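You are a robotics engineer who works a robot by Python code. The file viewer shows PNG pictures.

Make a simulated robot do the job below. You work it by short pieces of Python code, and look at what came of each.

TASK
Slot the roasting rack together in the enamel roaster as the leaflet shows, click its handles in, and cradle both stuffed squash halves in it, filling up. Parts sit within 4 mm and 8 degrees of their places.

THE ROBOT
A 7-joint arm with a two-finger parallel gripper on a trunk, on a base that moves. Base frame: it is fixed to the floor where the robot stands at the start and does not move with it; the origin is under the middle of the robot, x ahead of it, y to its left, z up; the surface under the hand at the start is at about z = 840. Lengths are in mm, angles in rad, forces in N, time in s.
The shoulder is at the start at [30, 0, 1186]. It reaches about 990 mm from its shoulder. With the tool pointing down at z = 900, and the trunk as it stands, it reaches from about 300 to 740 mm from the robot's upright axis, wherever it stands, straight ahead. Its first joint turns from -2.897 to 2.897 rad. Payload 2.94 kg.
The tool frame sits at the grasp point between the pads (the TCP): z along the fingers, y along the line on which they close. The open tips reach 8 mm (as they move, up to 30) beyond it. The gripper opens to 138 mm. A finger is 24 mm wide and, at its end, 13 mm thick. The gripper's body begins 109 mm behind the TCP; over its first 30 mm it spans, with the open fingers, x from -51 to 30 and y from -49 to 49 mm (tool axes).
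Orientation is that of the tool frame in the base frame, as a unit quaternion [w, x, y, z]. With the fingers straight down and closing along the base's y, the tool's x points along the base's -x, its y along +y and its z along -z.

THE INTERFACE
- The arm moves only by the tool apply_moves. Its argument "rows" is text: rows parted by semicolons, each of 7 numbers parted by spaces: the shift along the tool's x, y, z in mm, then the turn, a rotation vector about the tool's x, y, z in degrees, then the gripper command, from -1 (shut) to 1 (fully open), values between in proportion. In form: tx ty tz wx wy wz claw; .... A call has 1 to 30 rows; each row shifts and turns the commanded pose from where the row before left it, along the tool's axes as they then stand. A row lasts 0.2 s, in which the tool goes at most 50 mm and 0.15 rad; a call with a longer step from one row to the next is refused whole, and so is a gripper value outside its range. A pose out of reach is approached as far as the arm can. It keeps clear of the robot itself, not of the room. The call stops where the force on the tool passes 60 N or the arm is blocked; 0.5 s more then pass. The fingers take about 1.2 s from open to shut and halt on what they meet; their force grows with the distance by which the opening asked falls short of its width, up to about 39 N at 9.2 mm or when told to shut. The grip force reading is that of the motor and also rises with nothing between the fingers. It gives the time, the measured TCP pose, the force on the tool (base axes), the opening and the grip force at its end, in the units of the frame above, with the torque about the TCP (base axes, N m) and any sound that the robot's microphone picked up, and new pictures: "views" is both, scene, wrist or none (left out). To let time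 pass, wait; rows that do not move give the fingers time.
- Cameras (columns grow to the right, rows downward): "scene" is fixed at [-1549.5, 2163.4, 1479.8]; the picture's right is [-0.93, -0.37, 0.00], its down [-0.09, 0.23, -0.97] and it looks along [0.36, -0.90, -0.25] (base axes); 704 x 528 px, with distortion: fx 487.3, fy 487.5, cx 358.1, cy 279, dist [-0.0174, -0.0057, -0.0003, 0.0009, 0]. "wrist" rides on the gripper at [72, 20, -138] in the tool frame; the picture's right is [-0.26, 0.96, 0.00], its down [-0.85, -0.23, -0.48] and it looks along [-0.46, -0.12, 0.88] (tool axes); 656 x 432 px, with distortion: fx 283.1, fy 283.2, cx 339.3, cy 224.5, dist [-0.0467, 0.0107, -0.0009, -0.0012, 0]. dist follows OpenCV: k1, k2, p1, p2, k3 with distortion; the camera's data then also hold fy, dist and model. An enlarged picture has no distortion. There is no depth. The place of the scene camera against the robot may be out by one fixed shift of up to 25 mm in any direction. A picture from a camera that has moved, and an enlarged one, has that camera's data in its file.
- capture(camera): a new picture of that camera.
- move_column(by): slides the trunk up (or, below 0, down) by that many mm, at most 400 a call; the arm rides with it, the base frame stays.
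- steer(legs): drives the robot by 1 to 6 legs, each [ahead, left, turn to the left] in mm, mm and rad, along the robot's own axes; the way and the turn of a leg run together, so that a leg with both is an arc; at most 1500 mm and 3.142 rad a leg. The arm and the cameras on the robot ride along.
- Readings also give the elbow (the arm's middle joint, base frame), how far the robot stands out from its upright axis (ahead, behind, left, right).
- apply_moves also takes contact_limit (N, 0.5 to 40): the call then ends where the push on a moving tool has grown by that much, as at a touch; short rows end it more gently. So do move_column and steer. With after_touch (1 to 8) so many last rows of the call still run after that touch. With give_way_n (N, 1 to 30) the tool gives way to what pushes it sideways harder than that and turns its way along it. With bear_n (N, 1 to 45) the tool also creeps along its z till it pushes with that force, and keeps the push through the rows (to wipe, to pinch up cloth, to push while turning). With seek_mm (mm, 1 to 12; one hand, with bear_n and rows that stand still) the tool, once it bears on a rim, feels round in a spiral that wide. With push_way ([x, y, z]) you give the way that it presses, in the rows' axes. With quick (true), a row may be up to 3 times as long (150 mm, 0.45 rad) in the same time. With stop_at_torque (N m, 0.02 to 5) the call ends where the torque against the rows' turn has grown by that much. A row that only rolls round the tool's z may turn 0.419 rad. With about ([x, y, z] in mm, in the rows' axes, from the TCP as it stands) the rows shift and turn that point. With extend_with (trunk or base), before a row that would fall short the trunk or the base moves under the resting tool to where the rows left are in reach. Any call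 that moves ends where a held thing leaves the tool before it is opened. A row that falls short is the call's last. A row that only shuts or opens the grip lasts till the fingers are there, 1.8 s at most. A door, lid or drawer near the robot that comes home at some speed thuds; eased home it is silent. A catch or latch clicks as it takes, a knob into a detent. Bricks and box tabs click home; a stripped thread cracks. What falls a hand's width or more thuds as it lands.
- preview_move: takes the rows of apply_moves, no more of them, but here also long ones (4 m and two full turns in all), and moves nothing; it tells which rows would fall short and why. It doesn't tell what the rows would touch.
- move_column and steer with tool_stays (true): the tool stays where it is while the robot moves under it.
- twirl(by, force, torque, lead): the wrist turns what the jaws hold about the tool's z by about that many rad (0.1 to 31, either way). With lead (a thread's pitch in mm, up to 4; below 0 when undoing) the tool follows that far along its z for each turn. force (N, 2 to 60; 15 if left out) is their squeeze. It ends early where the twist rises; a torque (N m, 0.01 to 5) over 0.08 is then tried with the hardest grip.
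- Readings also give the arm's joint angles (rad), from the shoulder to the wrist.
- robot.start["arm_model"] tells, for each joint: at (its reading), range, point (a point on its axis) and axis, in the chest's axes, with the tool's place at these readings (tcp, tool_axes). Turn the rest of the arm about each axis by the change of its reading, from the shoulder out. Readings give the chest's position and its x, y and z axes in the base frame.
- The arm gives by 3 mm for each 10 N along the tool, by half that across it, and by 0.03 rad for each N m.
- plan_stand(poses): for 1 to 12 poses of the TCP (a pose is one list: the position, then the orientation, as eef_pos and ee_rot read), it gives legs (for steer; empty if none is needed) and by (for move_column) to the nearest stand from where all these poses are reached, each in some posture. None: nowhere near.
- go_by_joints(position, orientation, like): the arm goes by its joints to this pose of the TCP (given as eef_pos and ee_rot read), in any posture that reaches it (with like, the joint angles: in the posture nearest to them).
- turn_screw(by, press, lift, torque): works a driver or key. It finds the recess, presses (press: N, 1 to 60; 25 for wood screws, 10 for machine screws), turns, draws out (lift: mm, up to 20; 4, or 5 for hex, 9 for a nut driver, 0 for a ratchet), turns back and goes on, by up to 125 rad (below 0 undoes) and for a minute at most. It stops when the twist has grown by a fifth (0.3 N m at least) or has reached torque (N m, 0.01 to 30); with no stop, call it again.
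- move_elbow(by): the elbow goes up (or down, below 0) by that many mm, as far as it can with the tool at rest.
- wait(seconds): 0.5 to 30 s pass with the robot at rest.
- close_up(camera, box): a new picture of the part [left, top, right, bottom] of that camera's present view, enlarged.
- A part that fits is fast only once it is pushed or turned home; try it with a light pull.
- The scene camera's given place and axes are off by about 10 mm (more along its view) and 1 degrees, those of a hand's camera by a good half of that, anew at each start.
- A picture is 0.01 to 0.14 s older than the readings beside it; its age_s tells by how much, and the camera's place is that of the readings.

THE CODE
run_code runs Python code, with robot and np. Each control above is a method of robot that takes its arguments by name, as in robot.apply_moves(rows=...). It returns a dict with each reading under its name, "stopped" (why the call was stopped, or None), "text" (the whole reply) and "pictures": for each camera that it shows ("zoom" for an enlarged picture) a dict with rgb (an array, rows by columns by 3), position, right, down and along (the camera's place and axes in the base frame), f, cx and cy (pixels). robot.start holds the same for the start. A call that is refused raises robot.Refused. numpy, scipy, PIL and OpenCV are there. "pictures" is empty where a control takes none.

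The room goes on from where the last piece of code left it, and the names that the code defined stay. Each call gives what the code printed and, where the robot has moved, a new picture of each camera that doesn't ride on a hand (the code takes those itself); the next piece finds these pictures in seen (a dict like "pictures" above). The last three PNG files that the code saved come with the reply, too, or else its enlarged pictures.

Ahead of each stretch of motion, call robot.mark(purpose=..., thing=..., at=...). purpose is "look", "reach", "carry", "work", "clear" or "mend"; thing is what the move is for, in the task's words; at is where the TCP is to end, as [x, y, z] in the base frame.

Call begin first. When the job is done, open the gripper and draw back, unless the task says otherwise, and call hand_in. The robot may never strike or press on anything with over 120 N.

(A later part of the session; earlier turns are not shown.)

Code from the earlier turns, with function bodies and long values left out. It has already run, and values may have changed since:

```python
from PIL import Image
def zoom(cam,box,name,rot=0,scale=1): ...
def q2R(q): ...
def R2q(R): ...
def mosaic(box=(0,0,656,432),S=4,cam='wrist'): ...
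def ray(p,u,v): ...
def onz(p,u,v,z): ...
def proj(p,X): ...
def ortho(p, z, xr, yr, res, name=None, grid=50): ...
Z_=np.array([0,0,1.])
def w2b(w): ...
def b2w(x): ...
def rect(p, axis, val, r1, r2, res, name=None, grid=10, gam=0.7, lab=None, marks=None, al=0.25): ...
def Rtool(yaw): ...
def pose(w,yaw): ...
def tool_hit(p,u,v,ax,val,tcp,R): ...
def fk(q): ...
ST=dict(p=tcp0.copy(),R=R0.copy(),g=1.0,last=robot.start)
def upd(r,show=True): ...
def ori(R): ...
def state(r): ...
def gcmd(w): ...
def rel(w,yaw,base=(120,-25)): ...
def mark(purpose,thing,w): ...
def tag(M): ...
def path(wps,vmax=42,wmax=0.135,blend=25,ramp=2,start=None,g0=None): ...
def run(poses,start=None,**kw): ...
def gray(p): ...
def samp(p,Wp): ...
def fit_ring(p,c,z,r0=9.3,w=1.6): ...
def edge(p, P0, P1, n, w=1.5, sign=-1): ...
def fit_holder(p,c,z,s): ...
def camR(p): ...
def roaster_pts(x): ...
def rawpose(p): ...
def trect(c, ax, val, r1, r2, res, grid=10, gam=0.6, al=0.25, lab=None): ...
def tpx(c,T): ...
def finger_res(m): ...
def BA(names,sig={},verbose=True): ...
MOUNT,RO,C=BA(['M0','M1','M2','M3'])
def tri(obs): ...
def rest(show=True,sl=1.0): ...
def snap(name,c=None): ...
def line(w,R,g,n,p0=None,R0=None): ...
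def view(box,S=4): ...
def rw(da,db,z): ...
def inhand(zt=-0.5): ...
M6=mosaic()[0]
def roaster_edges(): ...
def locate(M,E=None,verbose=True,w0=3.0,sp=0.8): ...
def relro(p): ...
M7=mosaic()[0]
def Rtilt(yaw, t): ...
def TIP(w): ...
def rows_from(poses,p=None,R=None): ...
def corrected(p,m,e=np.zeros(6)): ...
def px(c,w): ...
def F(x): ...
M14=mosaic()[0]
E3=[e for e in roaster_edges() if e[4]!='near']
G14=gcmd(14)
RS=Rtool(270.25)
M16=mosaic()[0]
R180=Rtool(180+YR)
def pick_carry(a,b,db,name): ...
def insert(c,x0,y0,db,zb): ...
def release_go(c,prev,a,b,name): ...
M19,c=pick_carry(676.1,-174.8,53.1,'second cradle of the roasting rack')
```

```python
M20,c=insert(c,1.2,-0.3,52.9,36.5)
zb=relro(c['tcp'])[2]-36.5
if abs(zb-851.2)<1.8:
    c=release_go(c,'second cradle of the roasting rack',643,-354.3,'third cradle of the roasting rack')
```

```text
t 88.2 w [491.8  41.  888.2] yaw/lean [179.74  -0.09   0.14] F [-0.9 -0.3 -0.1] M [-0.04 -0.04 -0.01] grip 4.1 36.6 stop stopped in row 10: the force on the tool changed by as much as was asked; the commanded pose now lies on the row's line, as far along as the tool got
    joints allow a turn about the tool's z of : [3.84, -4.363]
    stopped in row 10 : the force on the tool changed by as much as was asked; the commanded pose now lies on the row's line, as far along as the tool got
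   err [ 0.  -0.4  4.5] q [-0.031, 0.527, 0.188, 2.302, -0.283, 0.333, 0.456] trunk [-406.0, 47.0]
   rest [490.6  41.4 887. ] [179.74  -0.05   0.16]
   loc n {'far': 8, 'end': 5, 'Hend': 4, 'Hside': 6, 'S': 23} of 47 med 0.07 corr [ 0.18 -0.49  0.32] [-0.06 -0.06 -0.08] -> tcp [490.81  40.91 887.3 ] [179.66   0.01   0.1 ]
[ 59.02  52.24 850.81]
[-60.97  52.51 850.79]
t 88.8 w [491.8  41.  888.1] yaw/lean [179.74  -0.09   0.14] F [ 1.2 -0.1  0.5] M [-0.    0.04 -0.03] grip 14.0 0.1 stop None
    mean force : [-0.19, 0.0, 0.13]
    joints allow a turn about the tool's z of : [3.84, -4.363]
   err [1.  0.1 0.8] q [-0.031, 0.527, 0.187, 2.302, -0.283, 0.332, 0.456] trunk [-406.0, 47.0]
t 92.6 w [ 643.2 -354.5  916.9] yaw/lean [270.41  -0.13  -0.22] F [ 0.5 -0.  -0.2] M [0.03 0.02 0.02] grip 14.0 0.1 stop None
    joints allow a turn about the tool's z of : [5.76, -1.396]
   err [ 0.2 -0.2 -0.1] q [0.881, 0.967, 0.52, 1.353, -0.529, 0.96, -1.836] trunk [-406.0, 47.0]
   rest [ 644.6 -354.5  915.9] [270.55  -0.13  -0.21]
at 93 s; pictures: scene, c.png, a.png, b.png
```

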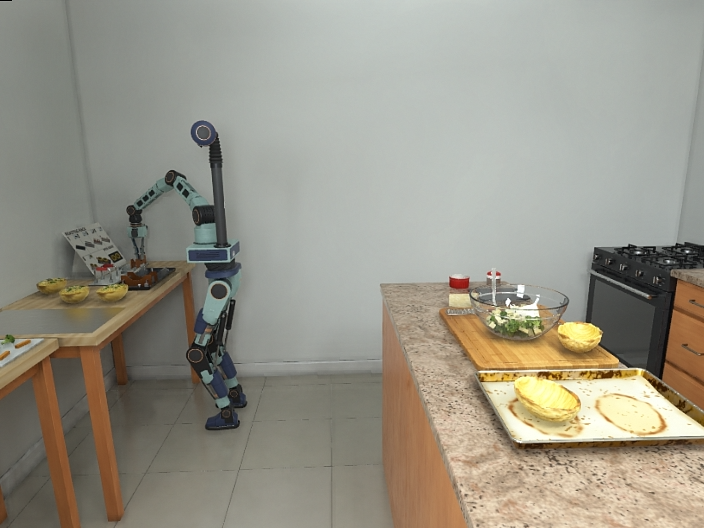

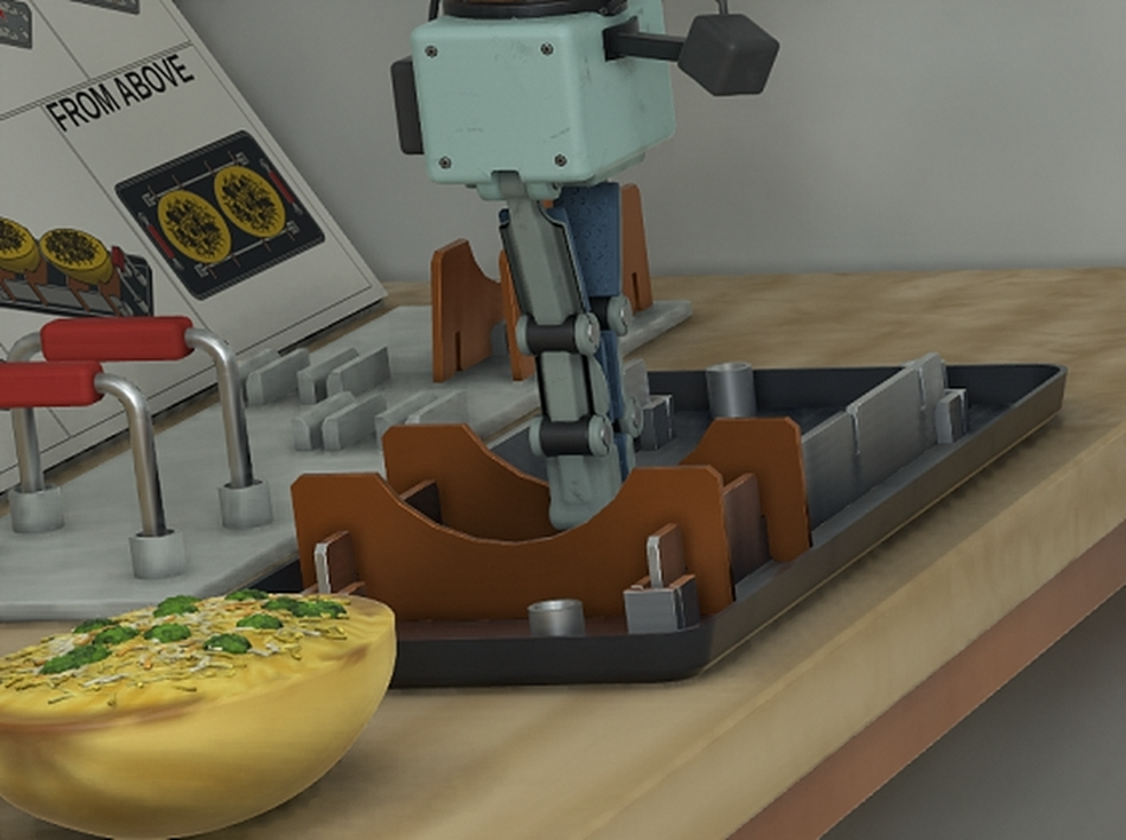

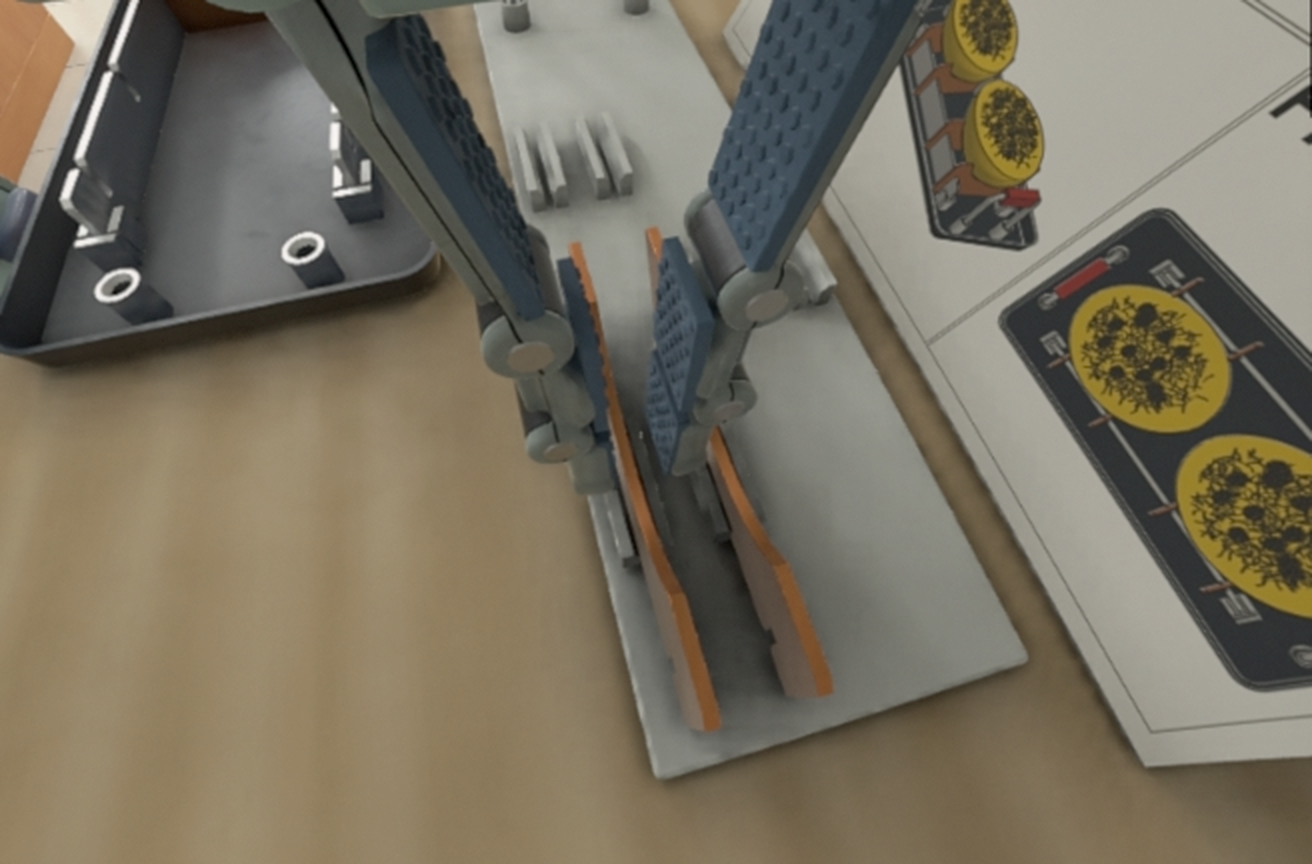

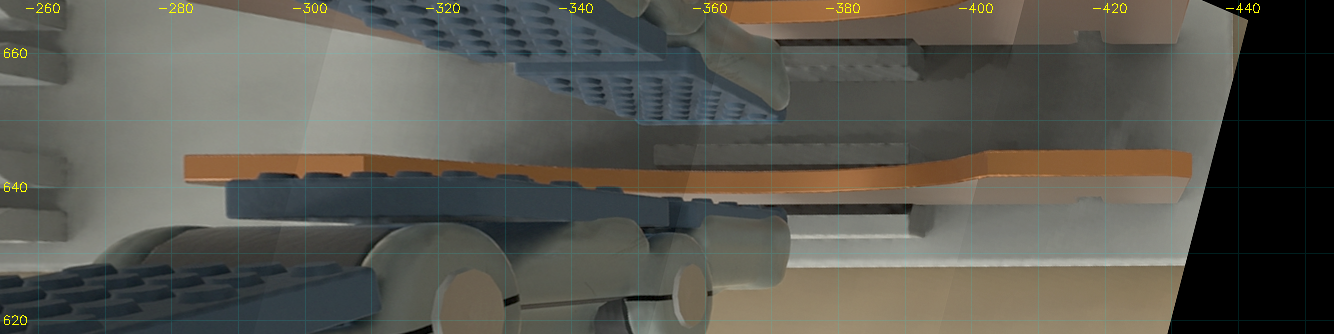

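```python
M21,c=pick_carry(643.3,-355.5,-53.1,'third cradle of the roasting rack')
```

```text
t 94.1 w [ 643.  -354.5  893.3] yaw/lean [270.41  -0.07  -0.32] F [ 0.1  0.4 -0.1] M [-0.03  0.01  0.02] grip 14.0 0.0 stop None
    joints allow a turn about the tool's z of : [5.76, -1.396]
   err [-0.3  1.   1.5] q [0.873, 1.004, 0.503, 1.354, -0.541, 0.922, -1.827] trunk [-406.0, 47.0]
   rest [ 644.  -354.3  892.6] [270.38  -0.1   -0.16]
t 95.0 w [ 642.9 -354.4  893.2] yaw/lean [270.    -0.29  -0.19] F [-0.7  0.4  0.4] M [-0.02 -0.04  0.04] grip 4.3 36.7 stop None
    mean force : [-0.36, -0.15, 0.0]
    joints allow a turn about the tool's z of : [5.76, -1.396]
   err [-1.  -0.1  0.6] q [0.873, 1.004, 0.501, 1.356, -0.539, 0.92, -1.82] trunk [-406.0, 47.0]
   rest [ 643.1 -353.9  893.5] [270.    -0.22  -0.2 ]
20
t 99.4 w [488.4 -64.5 935.9] yaw/lean [180.32   0.07   0.34] F [-0.7  0.3 -1.1] M [-0.    0.04 -0.01] grip 4.3 37.0 stop None
    joints allow a turn about the tool's z of : [4.189, -4.014]
   err [-1.8  0.3  0.9] q [0.354, 0.384, 0.269, 2.323, -0.218, 0.456, 0.077] trunk [-406.0, 47.0]
   rest [488.9 -68.3 935.3] [180.2   -0.01   0.22]
   loc n {'far': 5, 'Hend': 3, 'end': 5, 'Hside': 6, 'S': 16} of 35 med 0.05 corr [0.02 2.   0.44] [ 0.    0.02 -0.02] -> tcp [488.93 -66.3  935.75] [180.18  -0.04   0.22]
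at 99 s; pictures: scene, a.png, b.png, c.png
```

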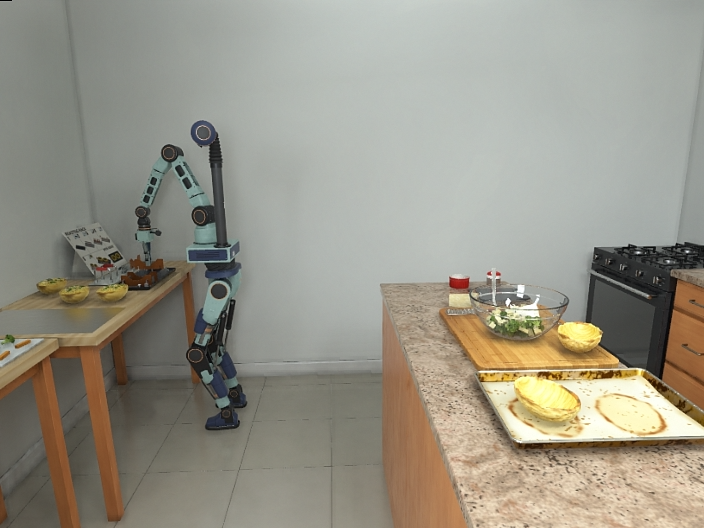

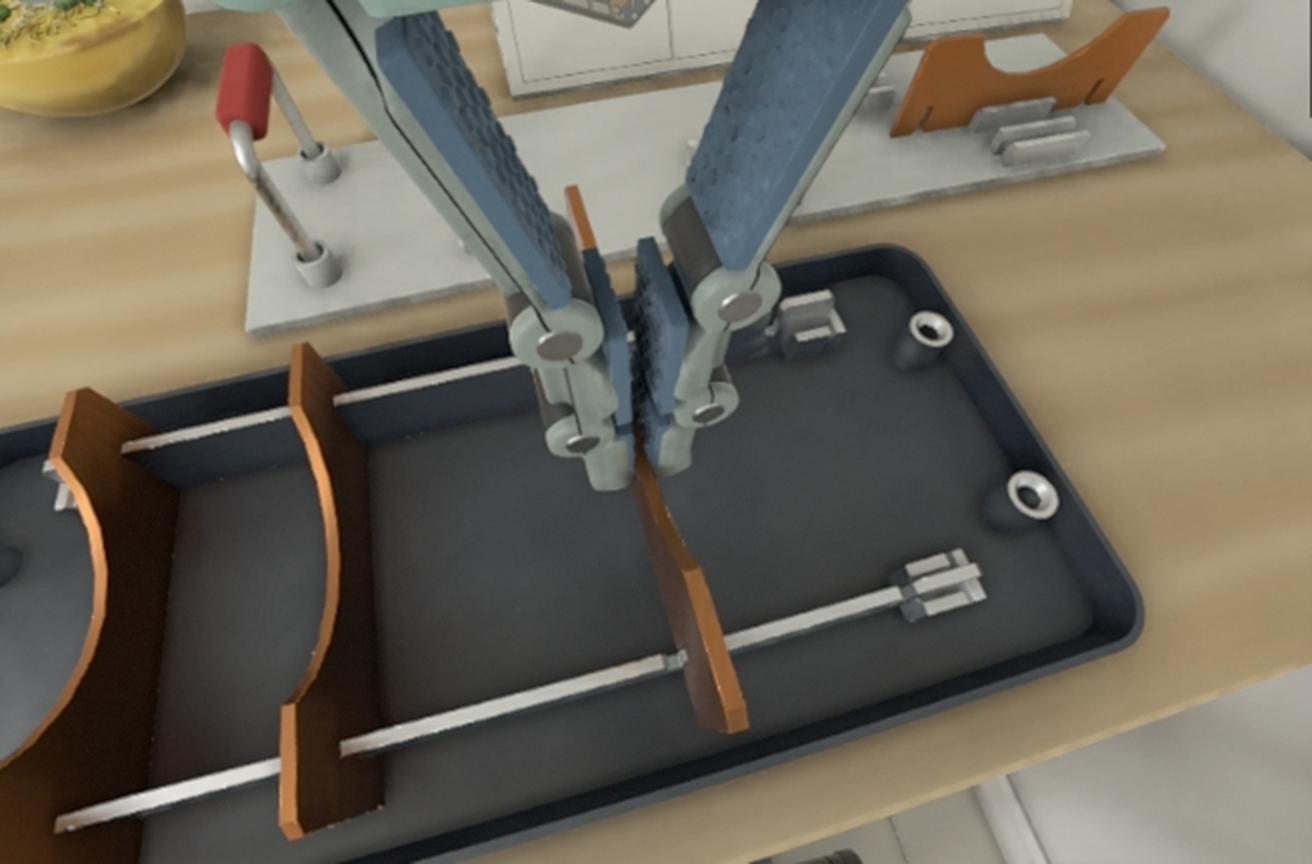

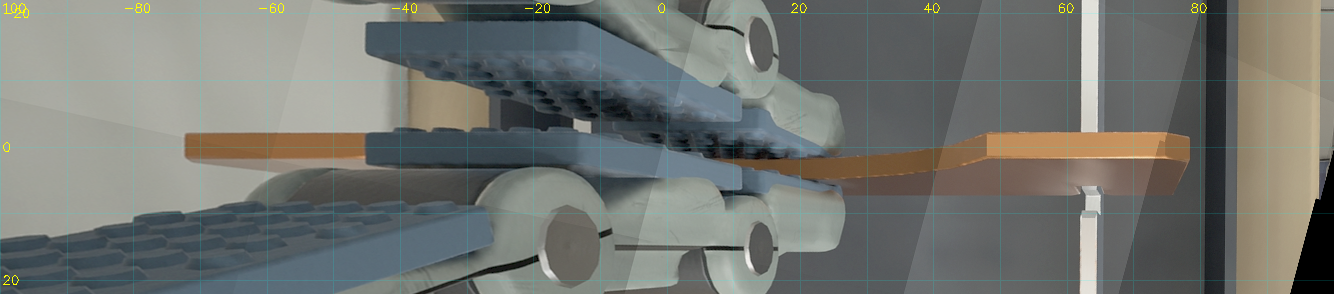

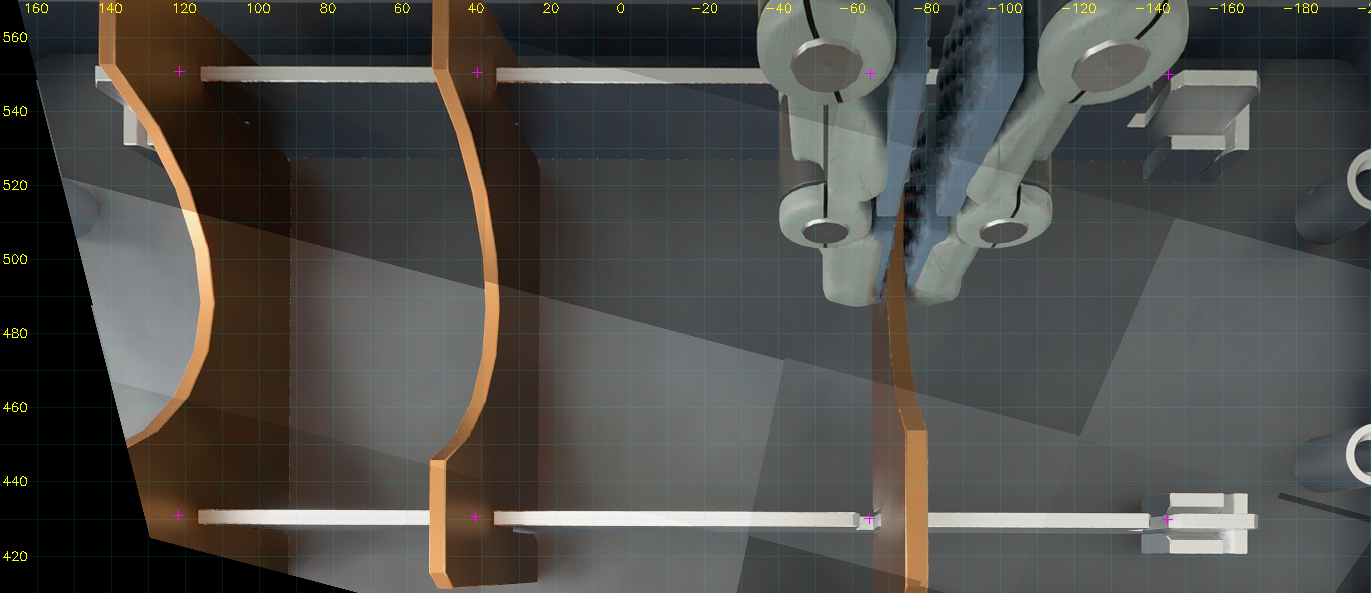

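```python
M22,c=insert(c,1.2,-0.3,-53.1,37.5)
zb=relro(c['tcp'])[2]-37.5
if abs(zb-851.2)<1.8:
    c=release_go(c,'third cradle of the roasting rack',674.5,-354.5,'fourth cradle of the roasting rack')
```

```text
t 102.3 w [490.8 -65.  889.1] yaw/lean [179.85   0.05   0.22] F [ 0.4 -0.4 -0.4] M [-0.01  0.03 -0.01] grip 4.3 36.4 stop stopped in row 10: the force on the tool changed by as much as was asked; the commanded pose now lies on the row's line, as far along as the tool got
    joints allow a turn about the tool's z of : [4.189, -4.014]
    stopped in row 10 : the force on the tool changed by as much as was asked; the commanded pose now lies on the row's line, as far along as the tool got
   err [-0.6 -0.5  4.4] q [0.272, 0.518, 0.187, 2.318, -0.279, 0.325, 0.148] trunk [-407.0, 47.0]
   rest [491.5 -65.  889.4] [179.69   0.11   0.2 ]
   loc n {'far': 4, 'end': 5, 'Hend': 3, 'Hside': 6, 'S': 16} of 34 med 0.05 corr [-0.79  1.   -0.15] [-0.03  0.06  0.02] -> tcp [490.75 -63.95 889.22] [179.72   0.04   0.17]
[ 59.37 -52.52 851.76]
[-60.63 -52.36 851.67]
t 102.8 w [490.7 -65.  889. ] yaw/lean [179.85   0.05   0.22] F [ 0.1 -0.5  0.2] M [-0.01 -0.    0.03] grip 13.9 0.0 stop None
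    mean force : [0.11, -0.1, 0.39]
    joints allow a turn about the tool's z of : [4.189, -4.014]
   err [-0.  -1.  -0.2] q [0.272, 0.518, 0.187, 2.318, -0.279, 0.325, 0.148] trunk [-407.0, 47.0]
t 106.6 w [ 675.5 -355.5  919.6] yaw/lean [270.25   0.06  -0.1 ] F [ 0.3  0.1 -0.9] M [ 0.01 -0.02  0.06] grip 13.9 0.0 stop None
    joints allow a turn about the tool's z of : [5.585, -1.396]
   err [ 1.  -1.   2.6] q [0.829, 1.03, 0.522, 1.213, -0.525, 1.026, -1.84] trunk [-407.0, 47.0]
   rest [ 676.2 -355.   919. ] [270.19   0.15  -0.11]
at 107 s; pictures: scene, c.png, a.png, b.png
```

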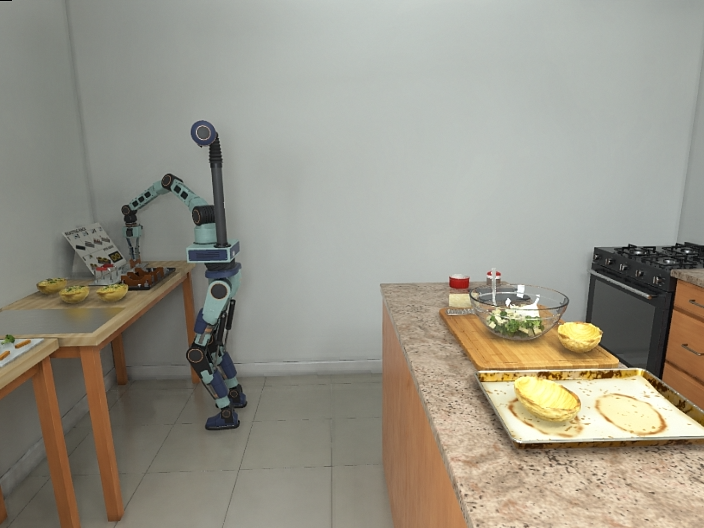

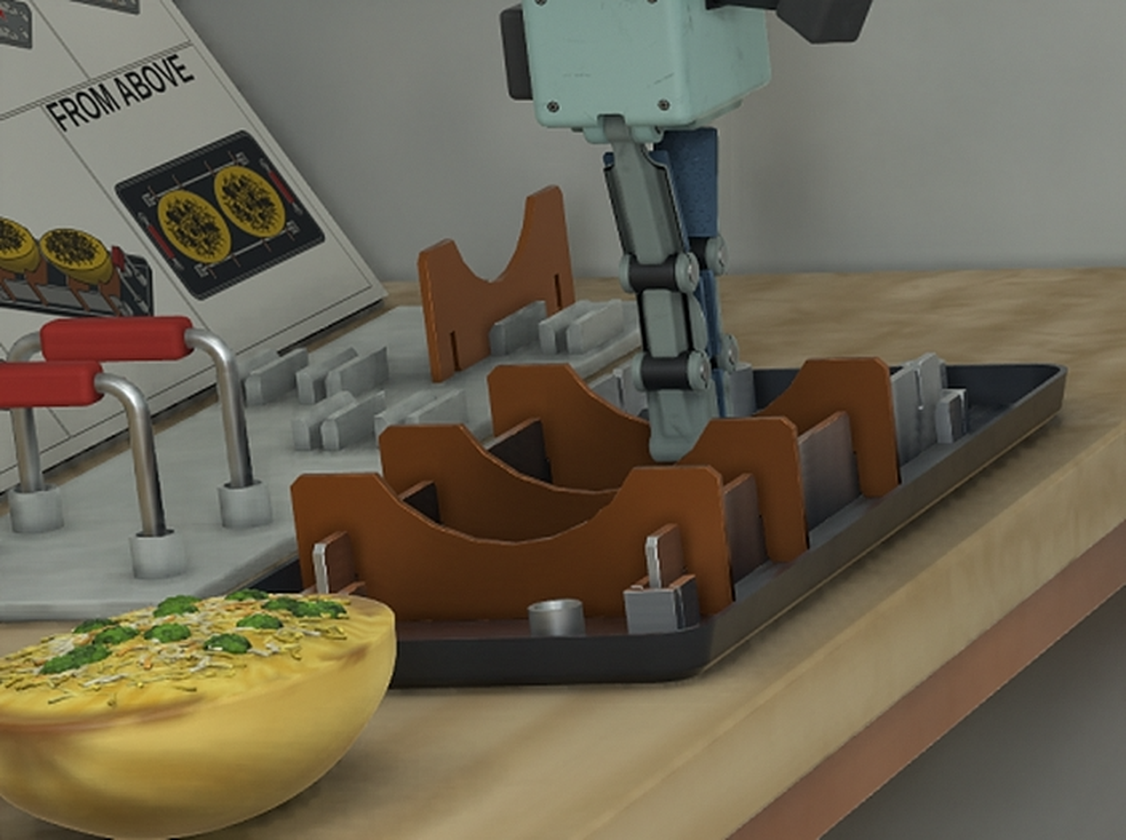

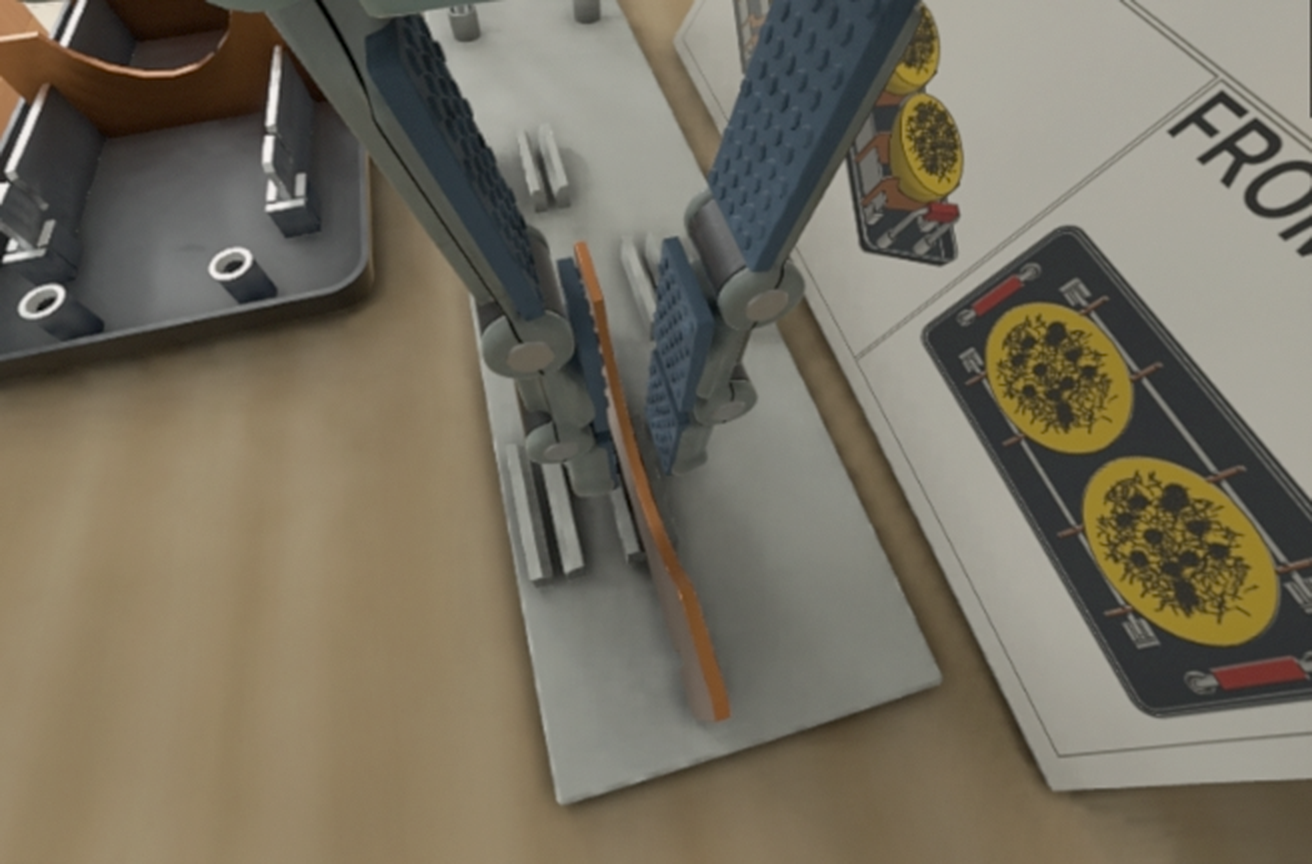

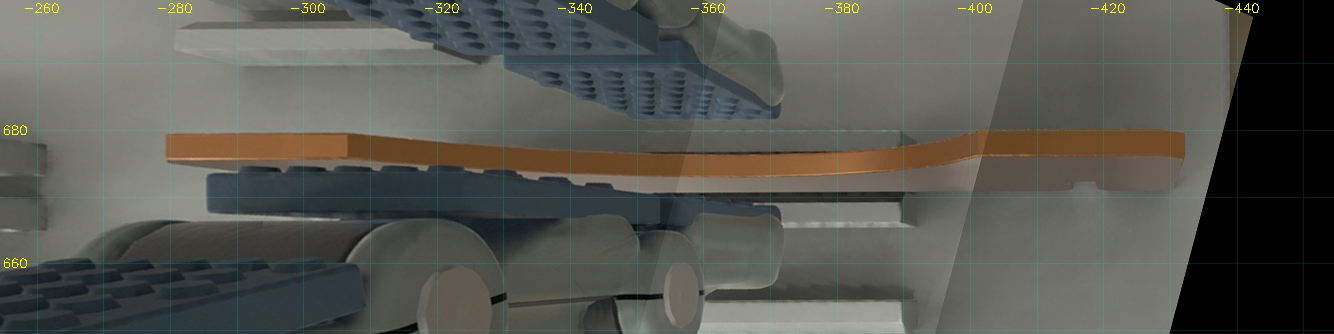

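```python
ST['p']=ST['p']-1.0*Z_
M23,c=pick_carry(677.5,-355,-133.3,'fourth cradle of the roasting rack')
```

```text
t 108.2 w [ 676.5 -355.4  894.3] yaw/lean [270.15   0.22  -0.13] F [-0.2  0.1 -0.7] M [ 0.01 -0.02  0.  ] grip 13.9 0.1 stop None
    joints allow a turn about the tool's z of : [5.585, -1.396]
   err [-1.  -0.4  2.5] q [0.834, 1.08, 0.534, 1.206, -0.565, 0.995, -1.819] trunk [-407.0, 47.0]
   rest [ 677.  -354.8  893.4] [270.15   0.19  -0.16]
t 109.1 w [ 676.5 -355.4  894.1] yaw/lean [270.15   0.22  -0.13] F [1.3 0.  0.3] M [0.02 0.   0.01] grip 4.0 37.1 stop None
    mean force : [0.05, 0.16, -0.03]
    joints allow a turn about the tool's z of : [5.585, -1.396]
   err [-0.5 -0.7  0.7] q [0.834, 1.08, 0.534, 1.206, -0.565, 0.995, -1.819] trunk [-407.0, 47.0]
   rest [ 677.  -354.8  893.2] [270.16   0.19  -0.17]
20
t 113.6 w [ 490.3 -145.5  936.1] yaw/lean [179.87   0.05   0.22] F [-0.1  1.  -0.6] M [-0.02 -0.   -0.02] grip 4.0 36.9 stop None
    joints allow a turn about the tool's z of : [4.363, -3.665]
   err [ 0.4 -0.5  1.1] q [0.541, 0.421, 0.241, 2.26, -0.206, 0.483, -0.148] trunk [-407.0, 47.0]
   rest [ 488.5 -145.6  935.8] [179.82  -0.18   0.18]
   loc n {'far': 5, 'end': 5, 'Hend': 2, 'Hside': 2, 'S': 15} of 29 med 0.02 corr [ 0.29 -0.06 -0.34] [0.   0.01 0.06] -> tcp [ 488.74 -145.66  935.48] [179.88  -0.19   0.18]
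at 114 s; pictures: scene, a.png, b.png, c.png
```

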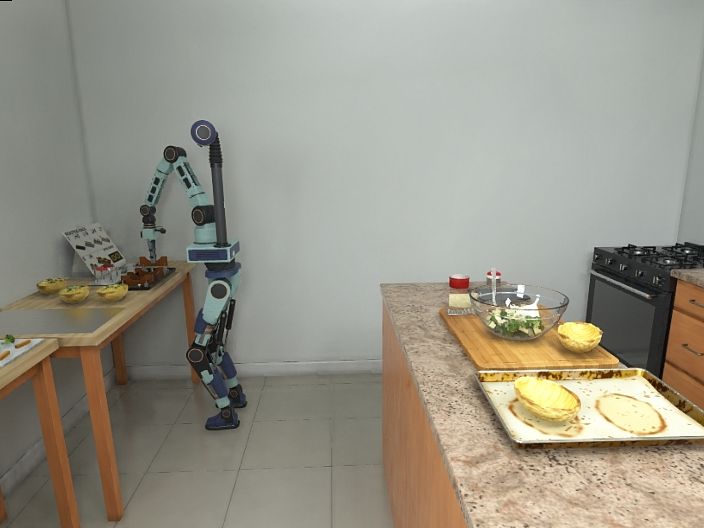

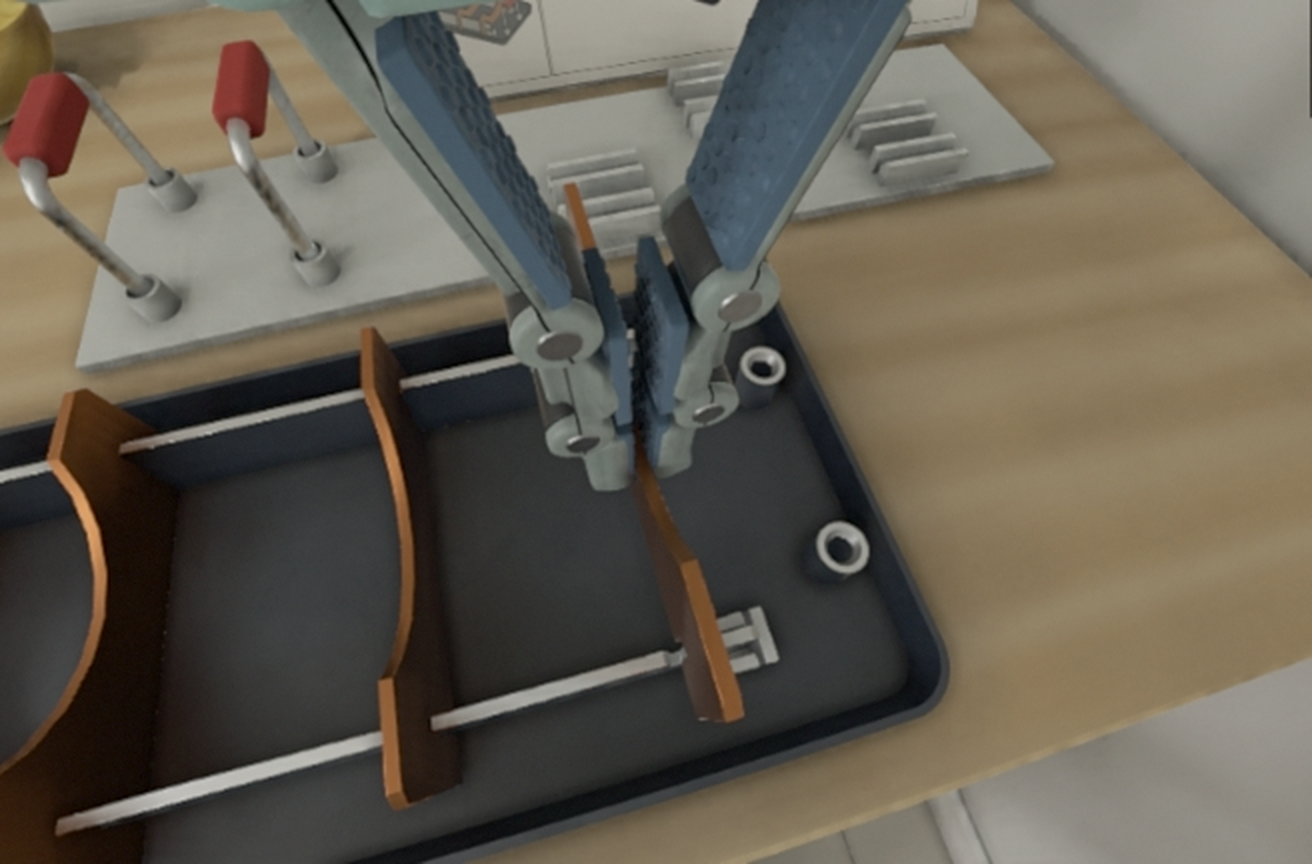

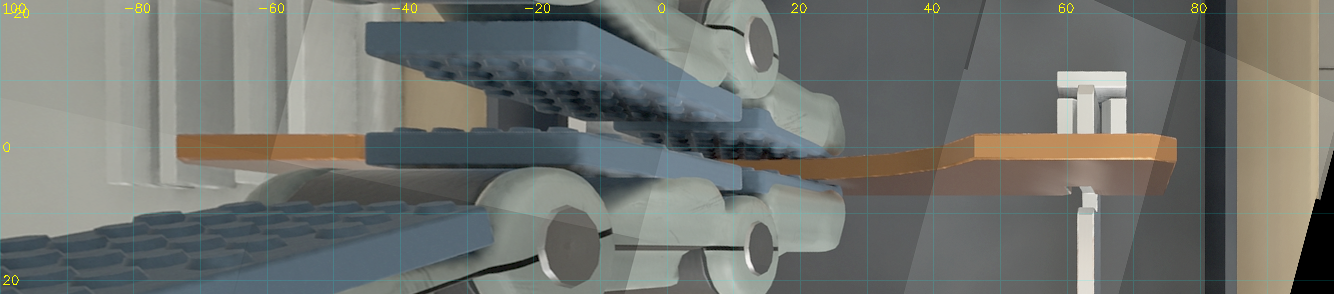

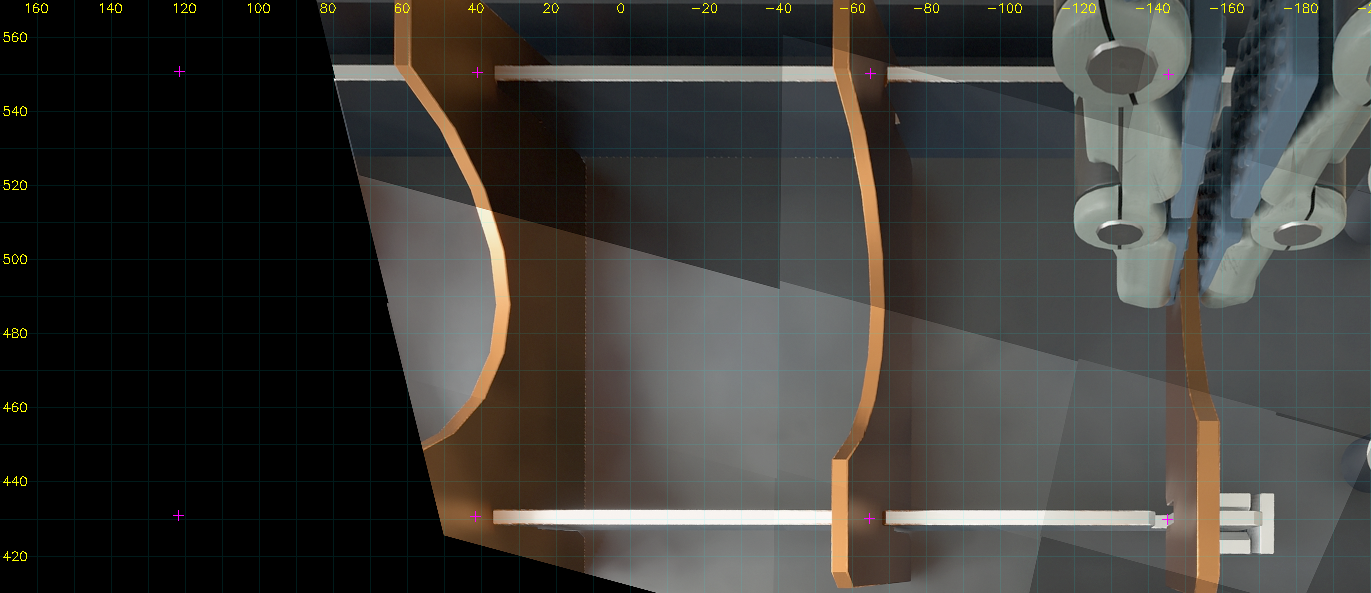

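```python
C23=c
M24,c=insert(c,-0.5,0,-133.5,37.3)
C6=locate(M6,E=E3); C14=locate(M14,E=E3); C16=locate(M16,E=E3); C21=locate(M21,E=E3); C7=locate(M7,E=E3)
Image.fromarray(np.vstack([np.hstack([rect(k,'b',bb,(845,945),(630,750),0.27,grid=10,lab=20,al=0.15) for k in ks]) for bb,ks in((-25,(C7,C16,C23)),(55,(C7,C21,C23)))])).save('a.png')
Image.fromarray(np.hstack([rect(k,'z',926,(630,750),(-50,80),0.3,grid=10,lab=20,al=0.15) for k in(C['M0'],C['M2'],C23)])).save('b.png')
```

```text
t 116.5 w [ 489.6 -144.7  889.7] yaw/lean [179.99   0.14   0.09] F [-0.5  1.1  0.5] M [-0.01 -0.13 -0.01] grip 4.0 37.0 stop stopped in row 10: the force on the tool changed by as much as was asked; the commanded pose now lies on the row's line, as far along as the tool got
    joints allow a turn about the tool's z of : [4.363, -3.665]
    stopped in row 10 : the force on the tool changed by as much as was asked; the commanded pose now lies on the row's line, as far along as the tool got
   err [0.1 0.4 5.2] q [0.503, 0.539, 0.199, 2.264, -0.284, 0.361, -0.077] trunk [-407.0, 47.0]
   rest [ 487.9 -145.3  889.9] [179.87   0.03   0.06]
   loc n {'far': 4, 'end': 5, 'Hend': 2, 'Hside': 4, 'S': 14} of 29 med 0.04 corr [ 1.17 -0.28 -0.12] [ 0.02 -0.01 -0.02] -> tcp [ 489.12 -145.54  889.8 ] [179.85   0.04   0.08]
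[  59.73 -133.73  852.55]
[ -60.27 -133.85  852.46]
   loc n {'far': 7, 'end': 1, 'Hend': 3, 'Hside': 4, 'S': 10} of 28 med 0.06 corr [-1.2   0.03 -0.77] [-0.07 -0.02  0.07] -> tcp [549.76 -12.12 916.18] [269.62   0.     0.2 ]
   loc n {'far': 10, 'end': 3, 'Hside': 2, 'S': 12} of 27 med 0.03 corr [-0.53  0.62 -0.38] [0.02 0.04 0.06] -> tcp [430.51 -11.27 923.63] [270.15  -0.25   0.09]
   loc n {'Hend': 3, 'Hside': 8, 'S': 21} of 33 med 0.06 corr [ 0.21 -0.9   0.39] [-0.11 -0.   -0.06] -> tcp [ 641.7  -176.58  913.97] [269.73  -0.46   0.32]
   loc n {'far': 5, 'Hend': 3, 'end': 5, 'Hside': 6, 'S': 16} of 35 med 0.05 corr [0.02 2.   0.44] [ 0.    0.02 -0.02] -> tcp [488.93 -66.3  935.75] [180.18  -0.04   0.22]
   loc n {'far': 7, 'Hend': 3, 'Hside': 8, 'S': 13} of 33 med 0.02 corr [-0.65 -0.14  0.37] [ 0.01 -0.05  0.03] -> tcp [550.15 -11.16 884.67] [269.68  -0.02  -0.13]
at 116 s; pictures: scene, c.png, a.png, b.png
```

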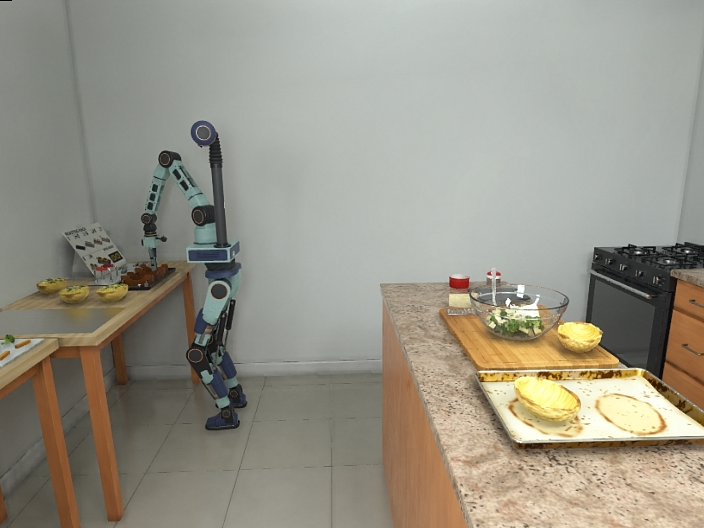

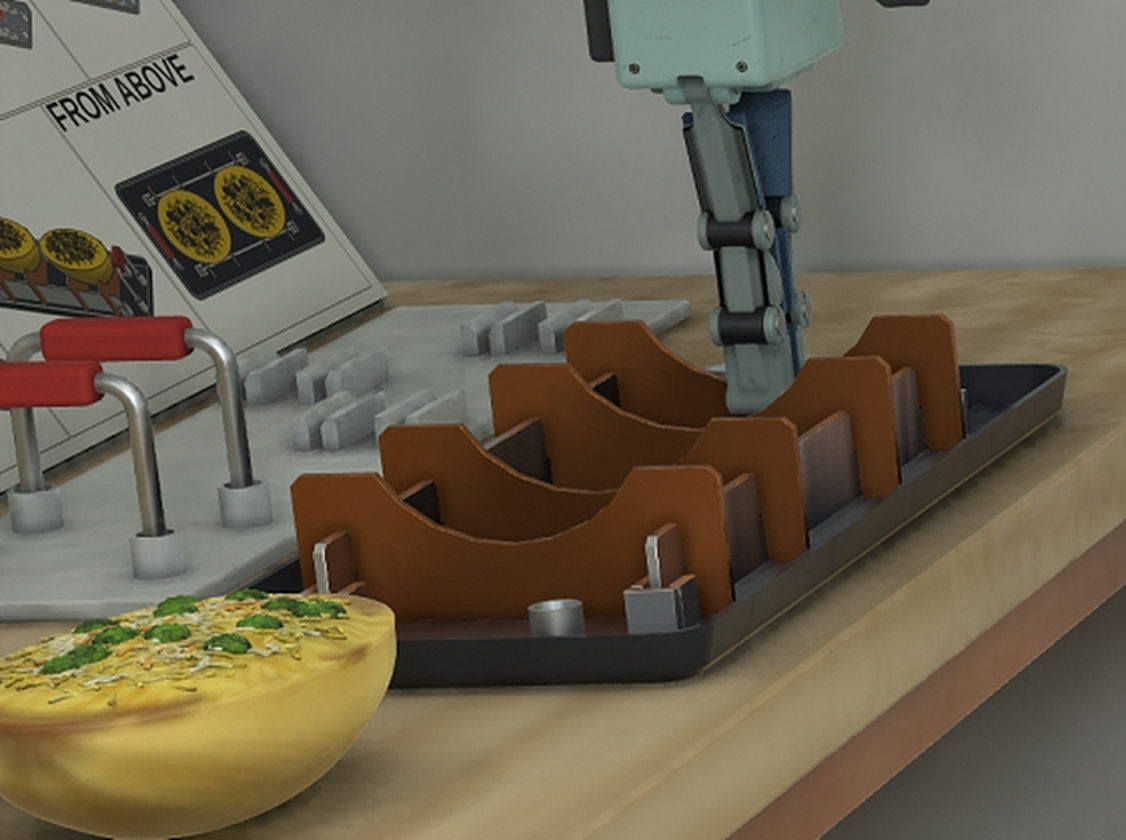

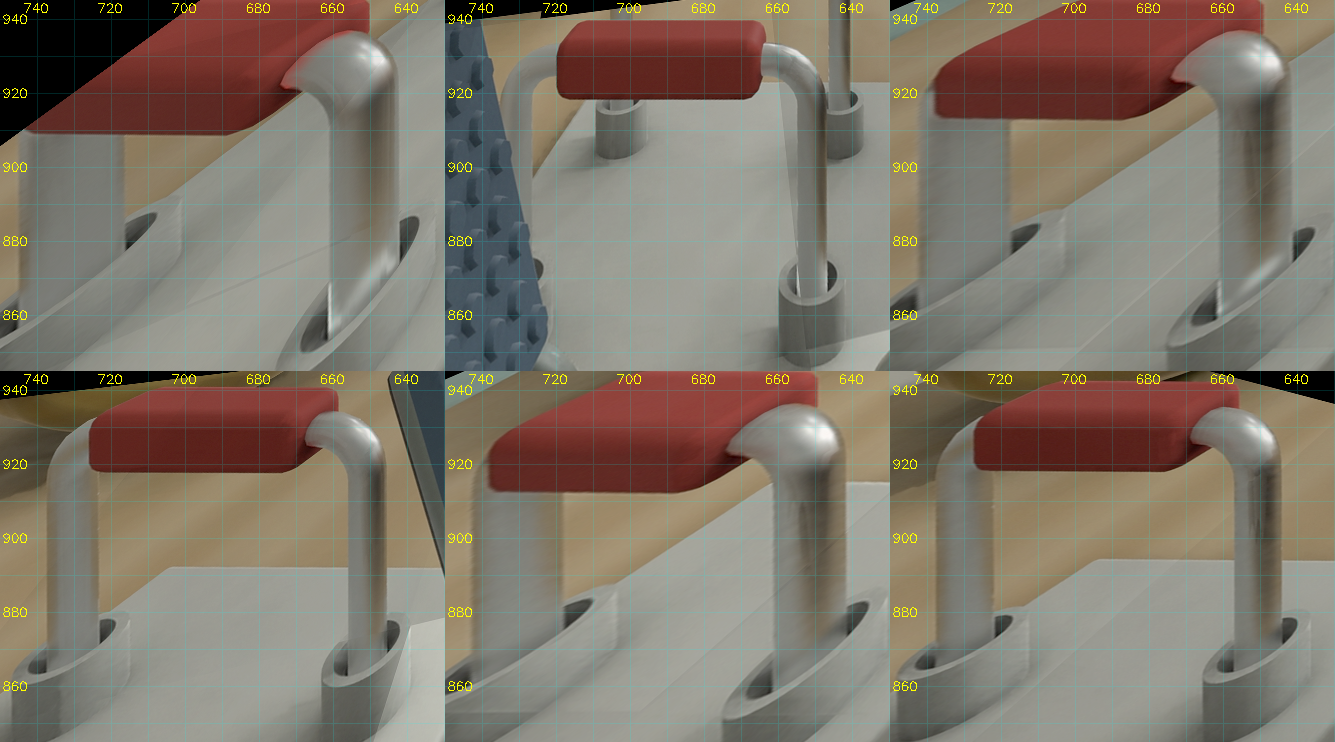

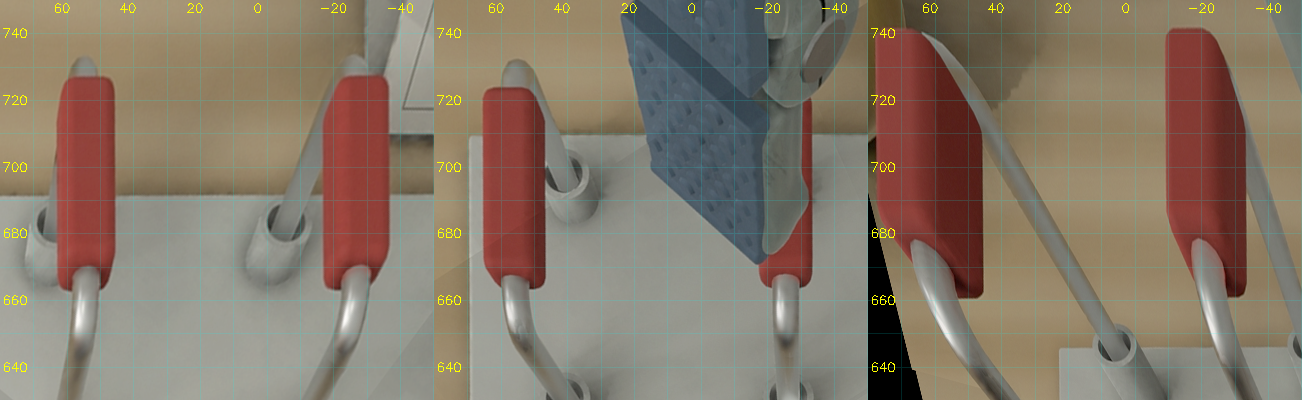

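```python
ST['p']=c['tcp']; ST['R']=c['R']; w0=b2w(ST['p']); G34=gcmd(34); RH=Rtool(180.25)
mark('clear','fourth cradle of the roasting rack',w0+[0,0,60])
r=run([(ST['p'],ST['R'],G14)])
mark('reach','first handle',[690.5,-25.3,936.5])
ps=path([([w0[0],w0[1],955],R180,G14),([670,-38,992],RH,G34),([690.5,-25.3,990],RH,G34),([690.5,-25.3,970],RH,G34)],vmax=36,blend=14,ramp=2,start=ST['cmd'])
r=run(ps,start=ST['cmd']); rest(); snap('a.png')
M25=mosaic((246,0,410,432))[0]; c=corrected(M25,MOUNT)
Image.fromarray(np.hstack([rect(c,'z',z,(630,750),(-60,10),0.15,grid=10,lab=20,al=0.15) for z in(937.5,929.5,869)])).save('b.png')
```

```text
t 117.0 w [ 489.6 -144.7  889.7] yaw/lean [179.99   0.14   0.09] F [ 0.2  0.8 -0.2] M [-0.03  0.01  0.01] grip 13.9 0.0 stop None
    mean force : [0.14, -0.02, 0.07]
    joints allow a turn about the tool's z of : [4.363, -3.665]
   err [ 0.4  0.8 -0.1] q [0.503, 0.539, 0.197, 2.264, -0.284, 0.361, -0.077] trunk [-407.0, 47.0]
t 119.7 w [693.1 -23.9 971.3] yaw/lean [180.21  -0.18  -0.31] F [-0.1 -0.8 -0.5] M [-0.01 -0.03 -0.02] grip 33.7 0.0 stop None
    joints allow a turn about the tool's z of : [3.665, -3.665]
   err [2.6 1.4 1.3] q [0.171, 0.709, 0.271, 1.576, -0.234, 0.892, 0.169] trunk [-407.0, 47.0]
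   rest [691.4 -24.3 969.8] [180.28  -0.26  -0.35]
at 120 s; pictures: scene, a.png, b.png
```

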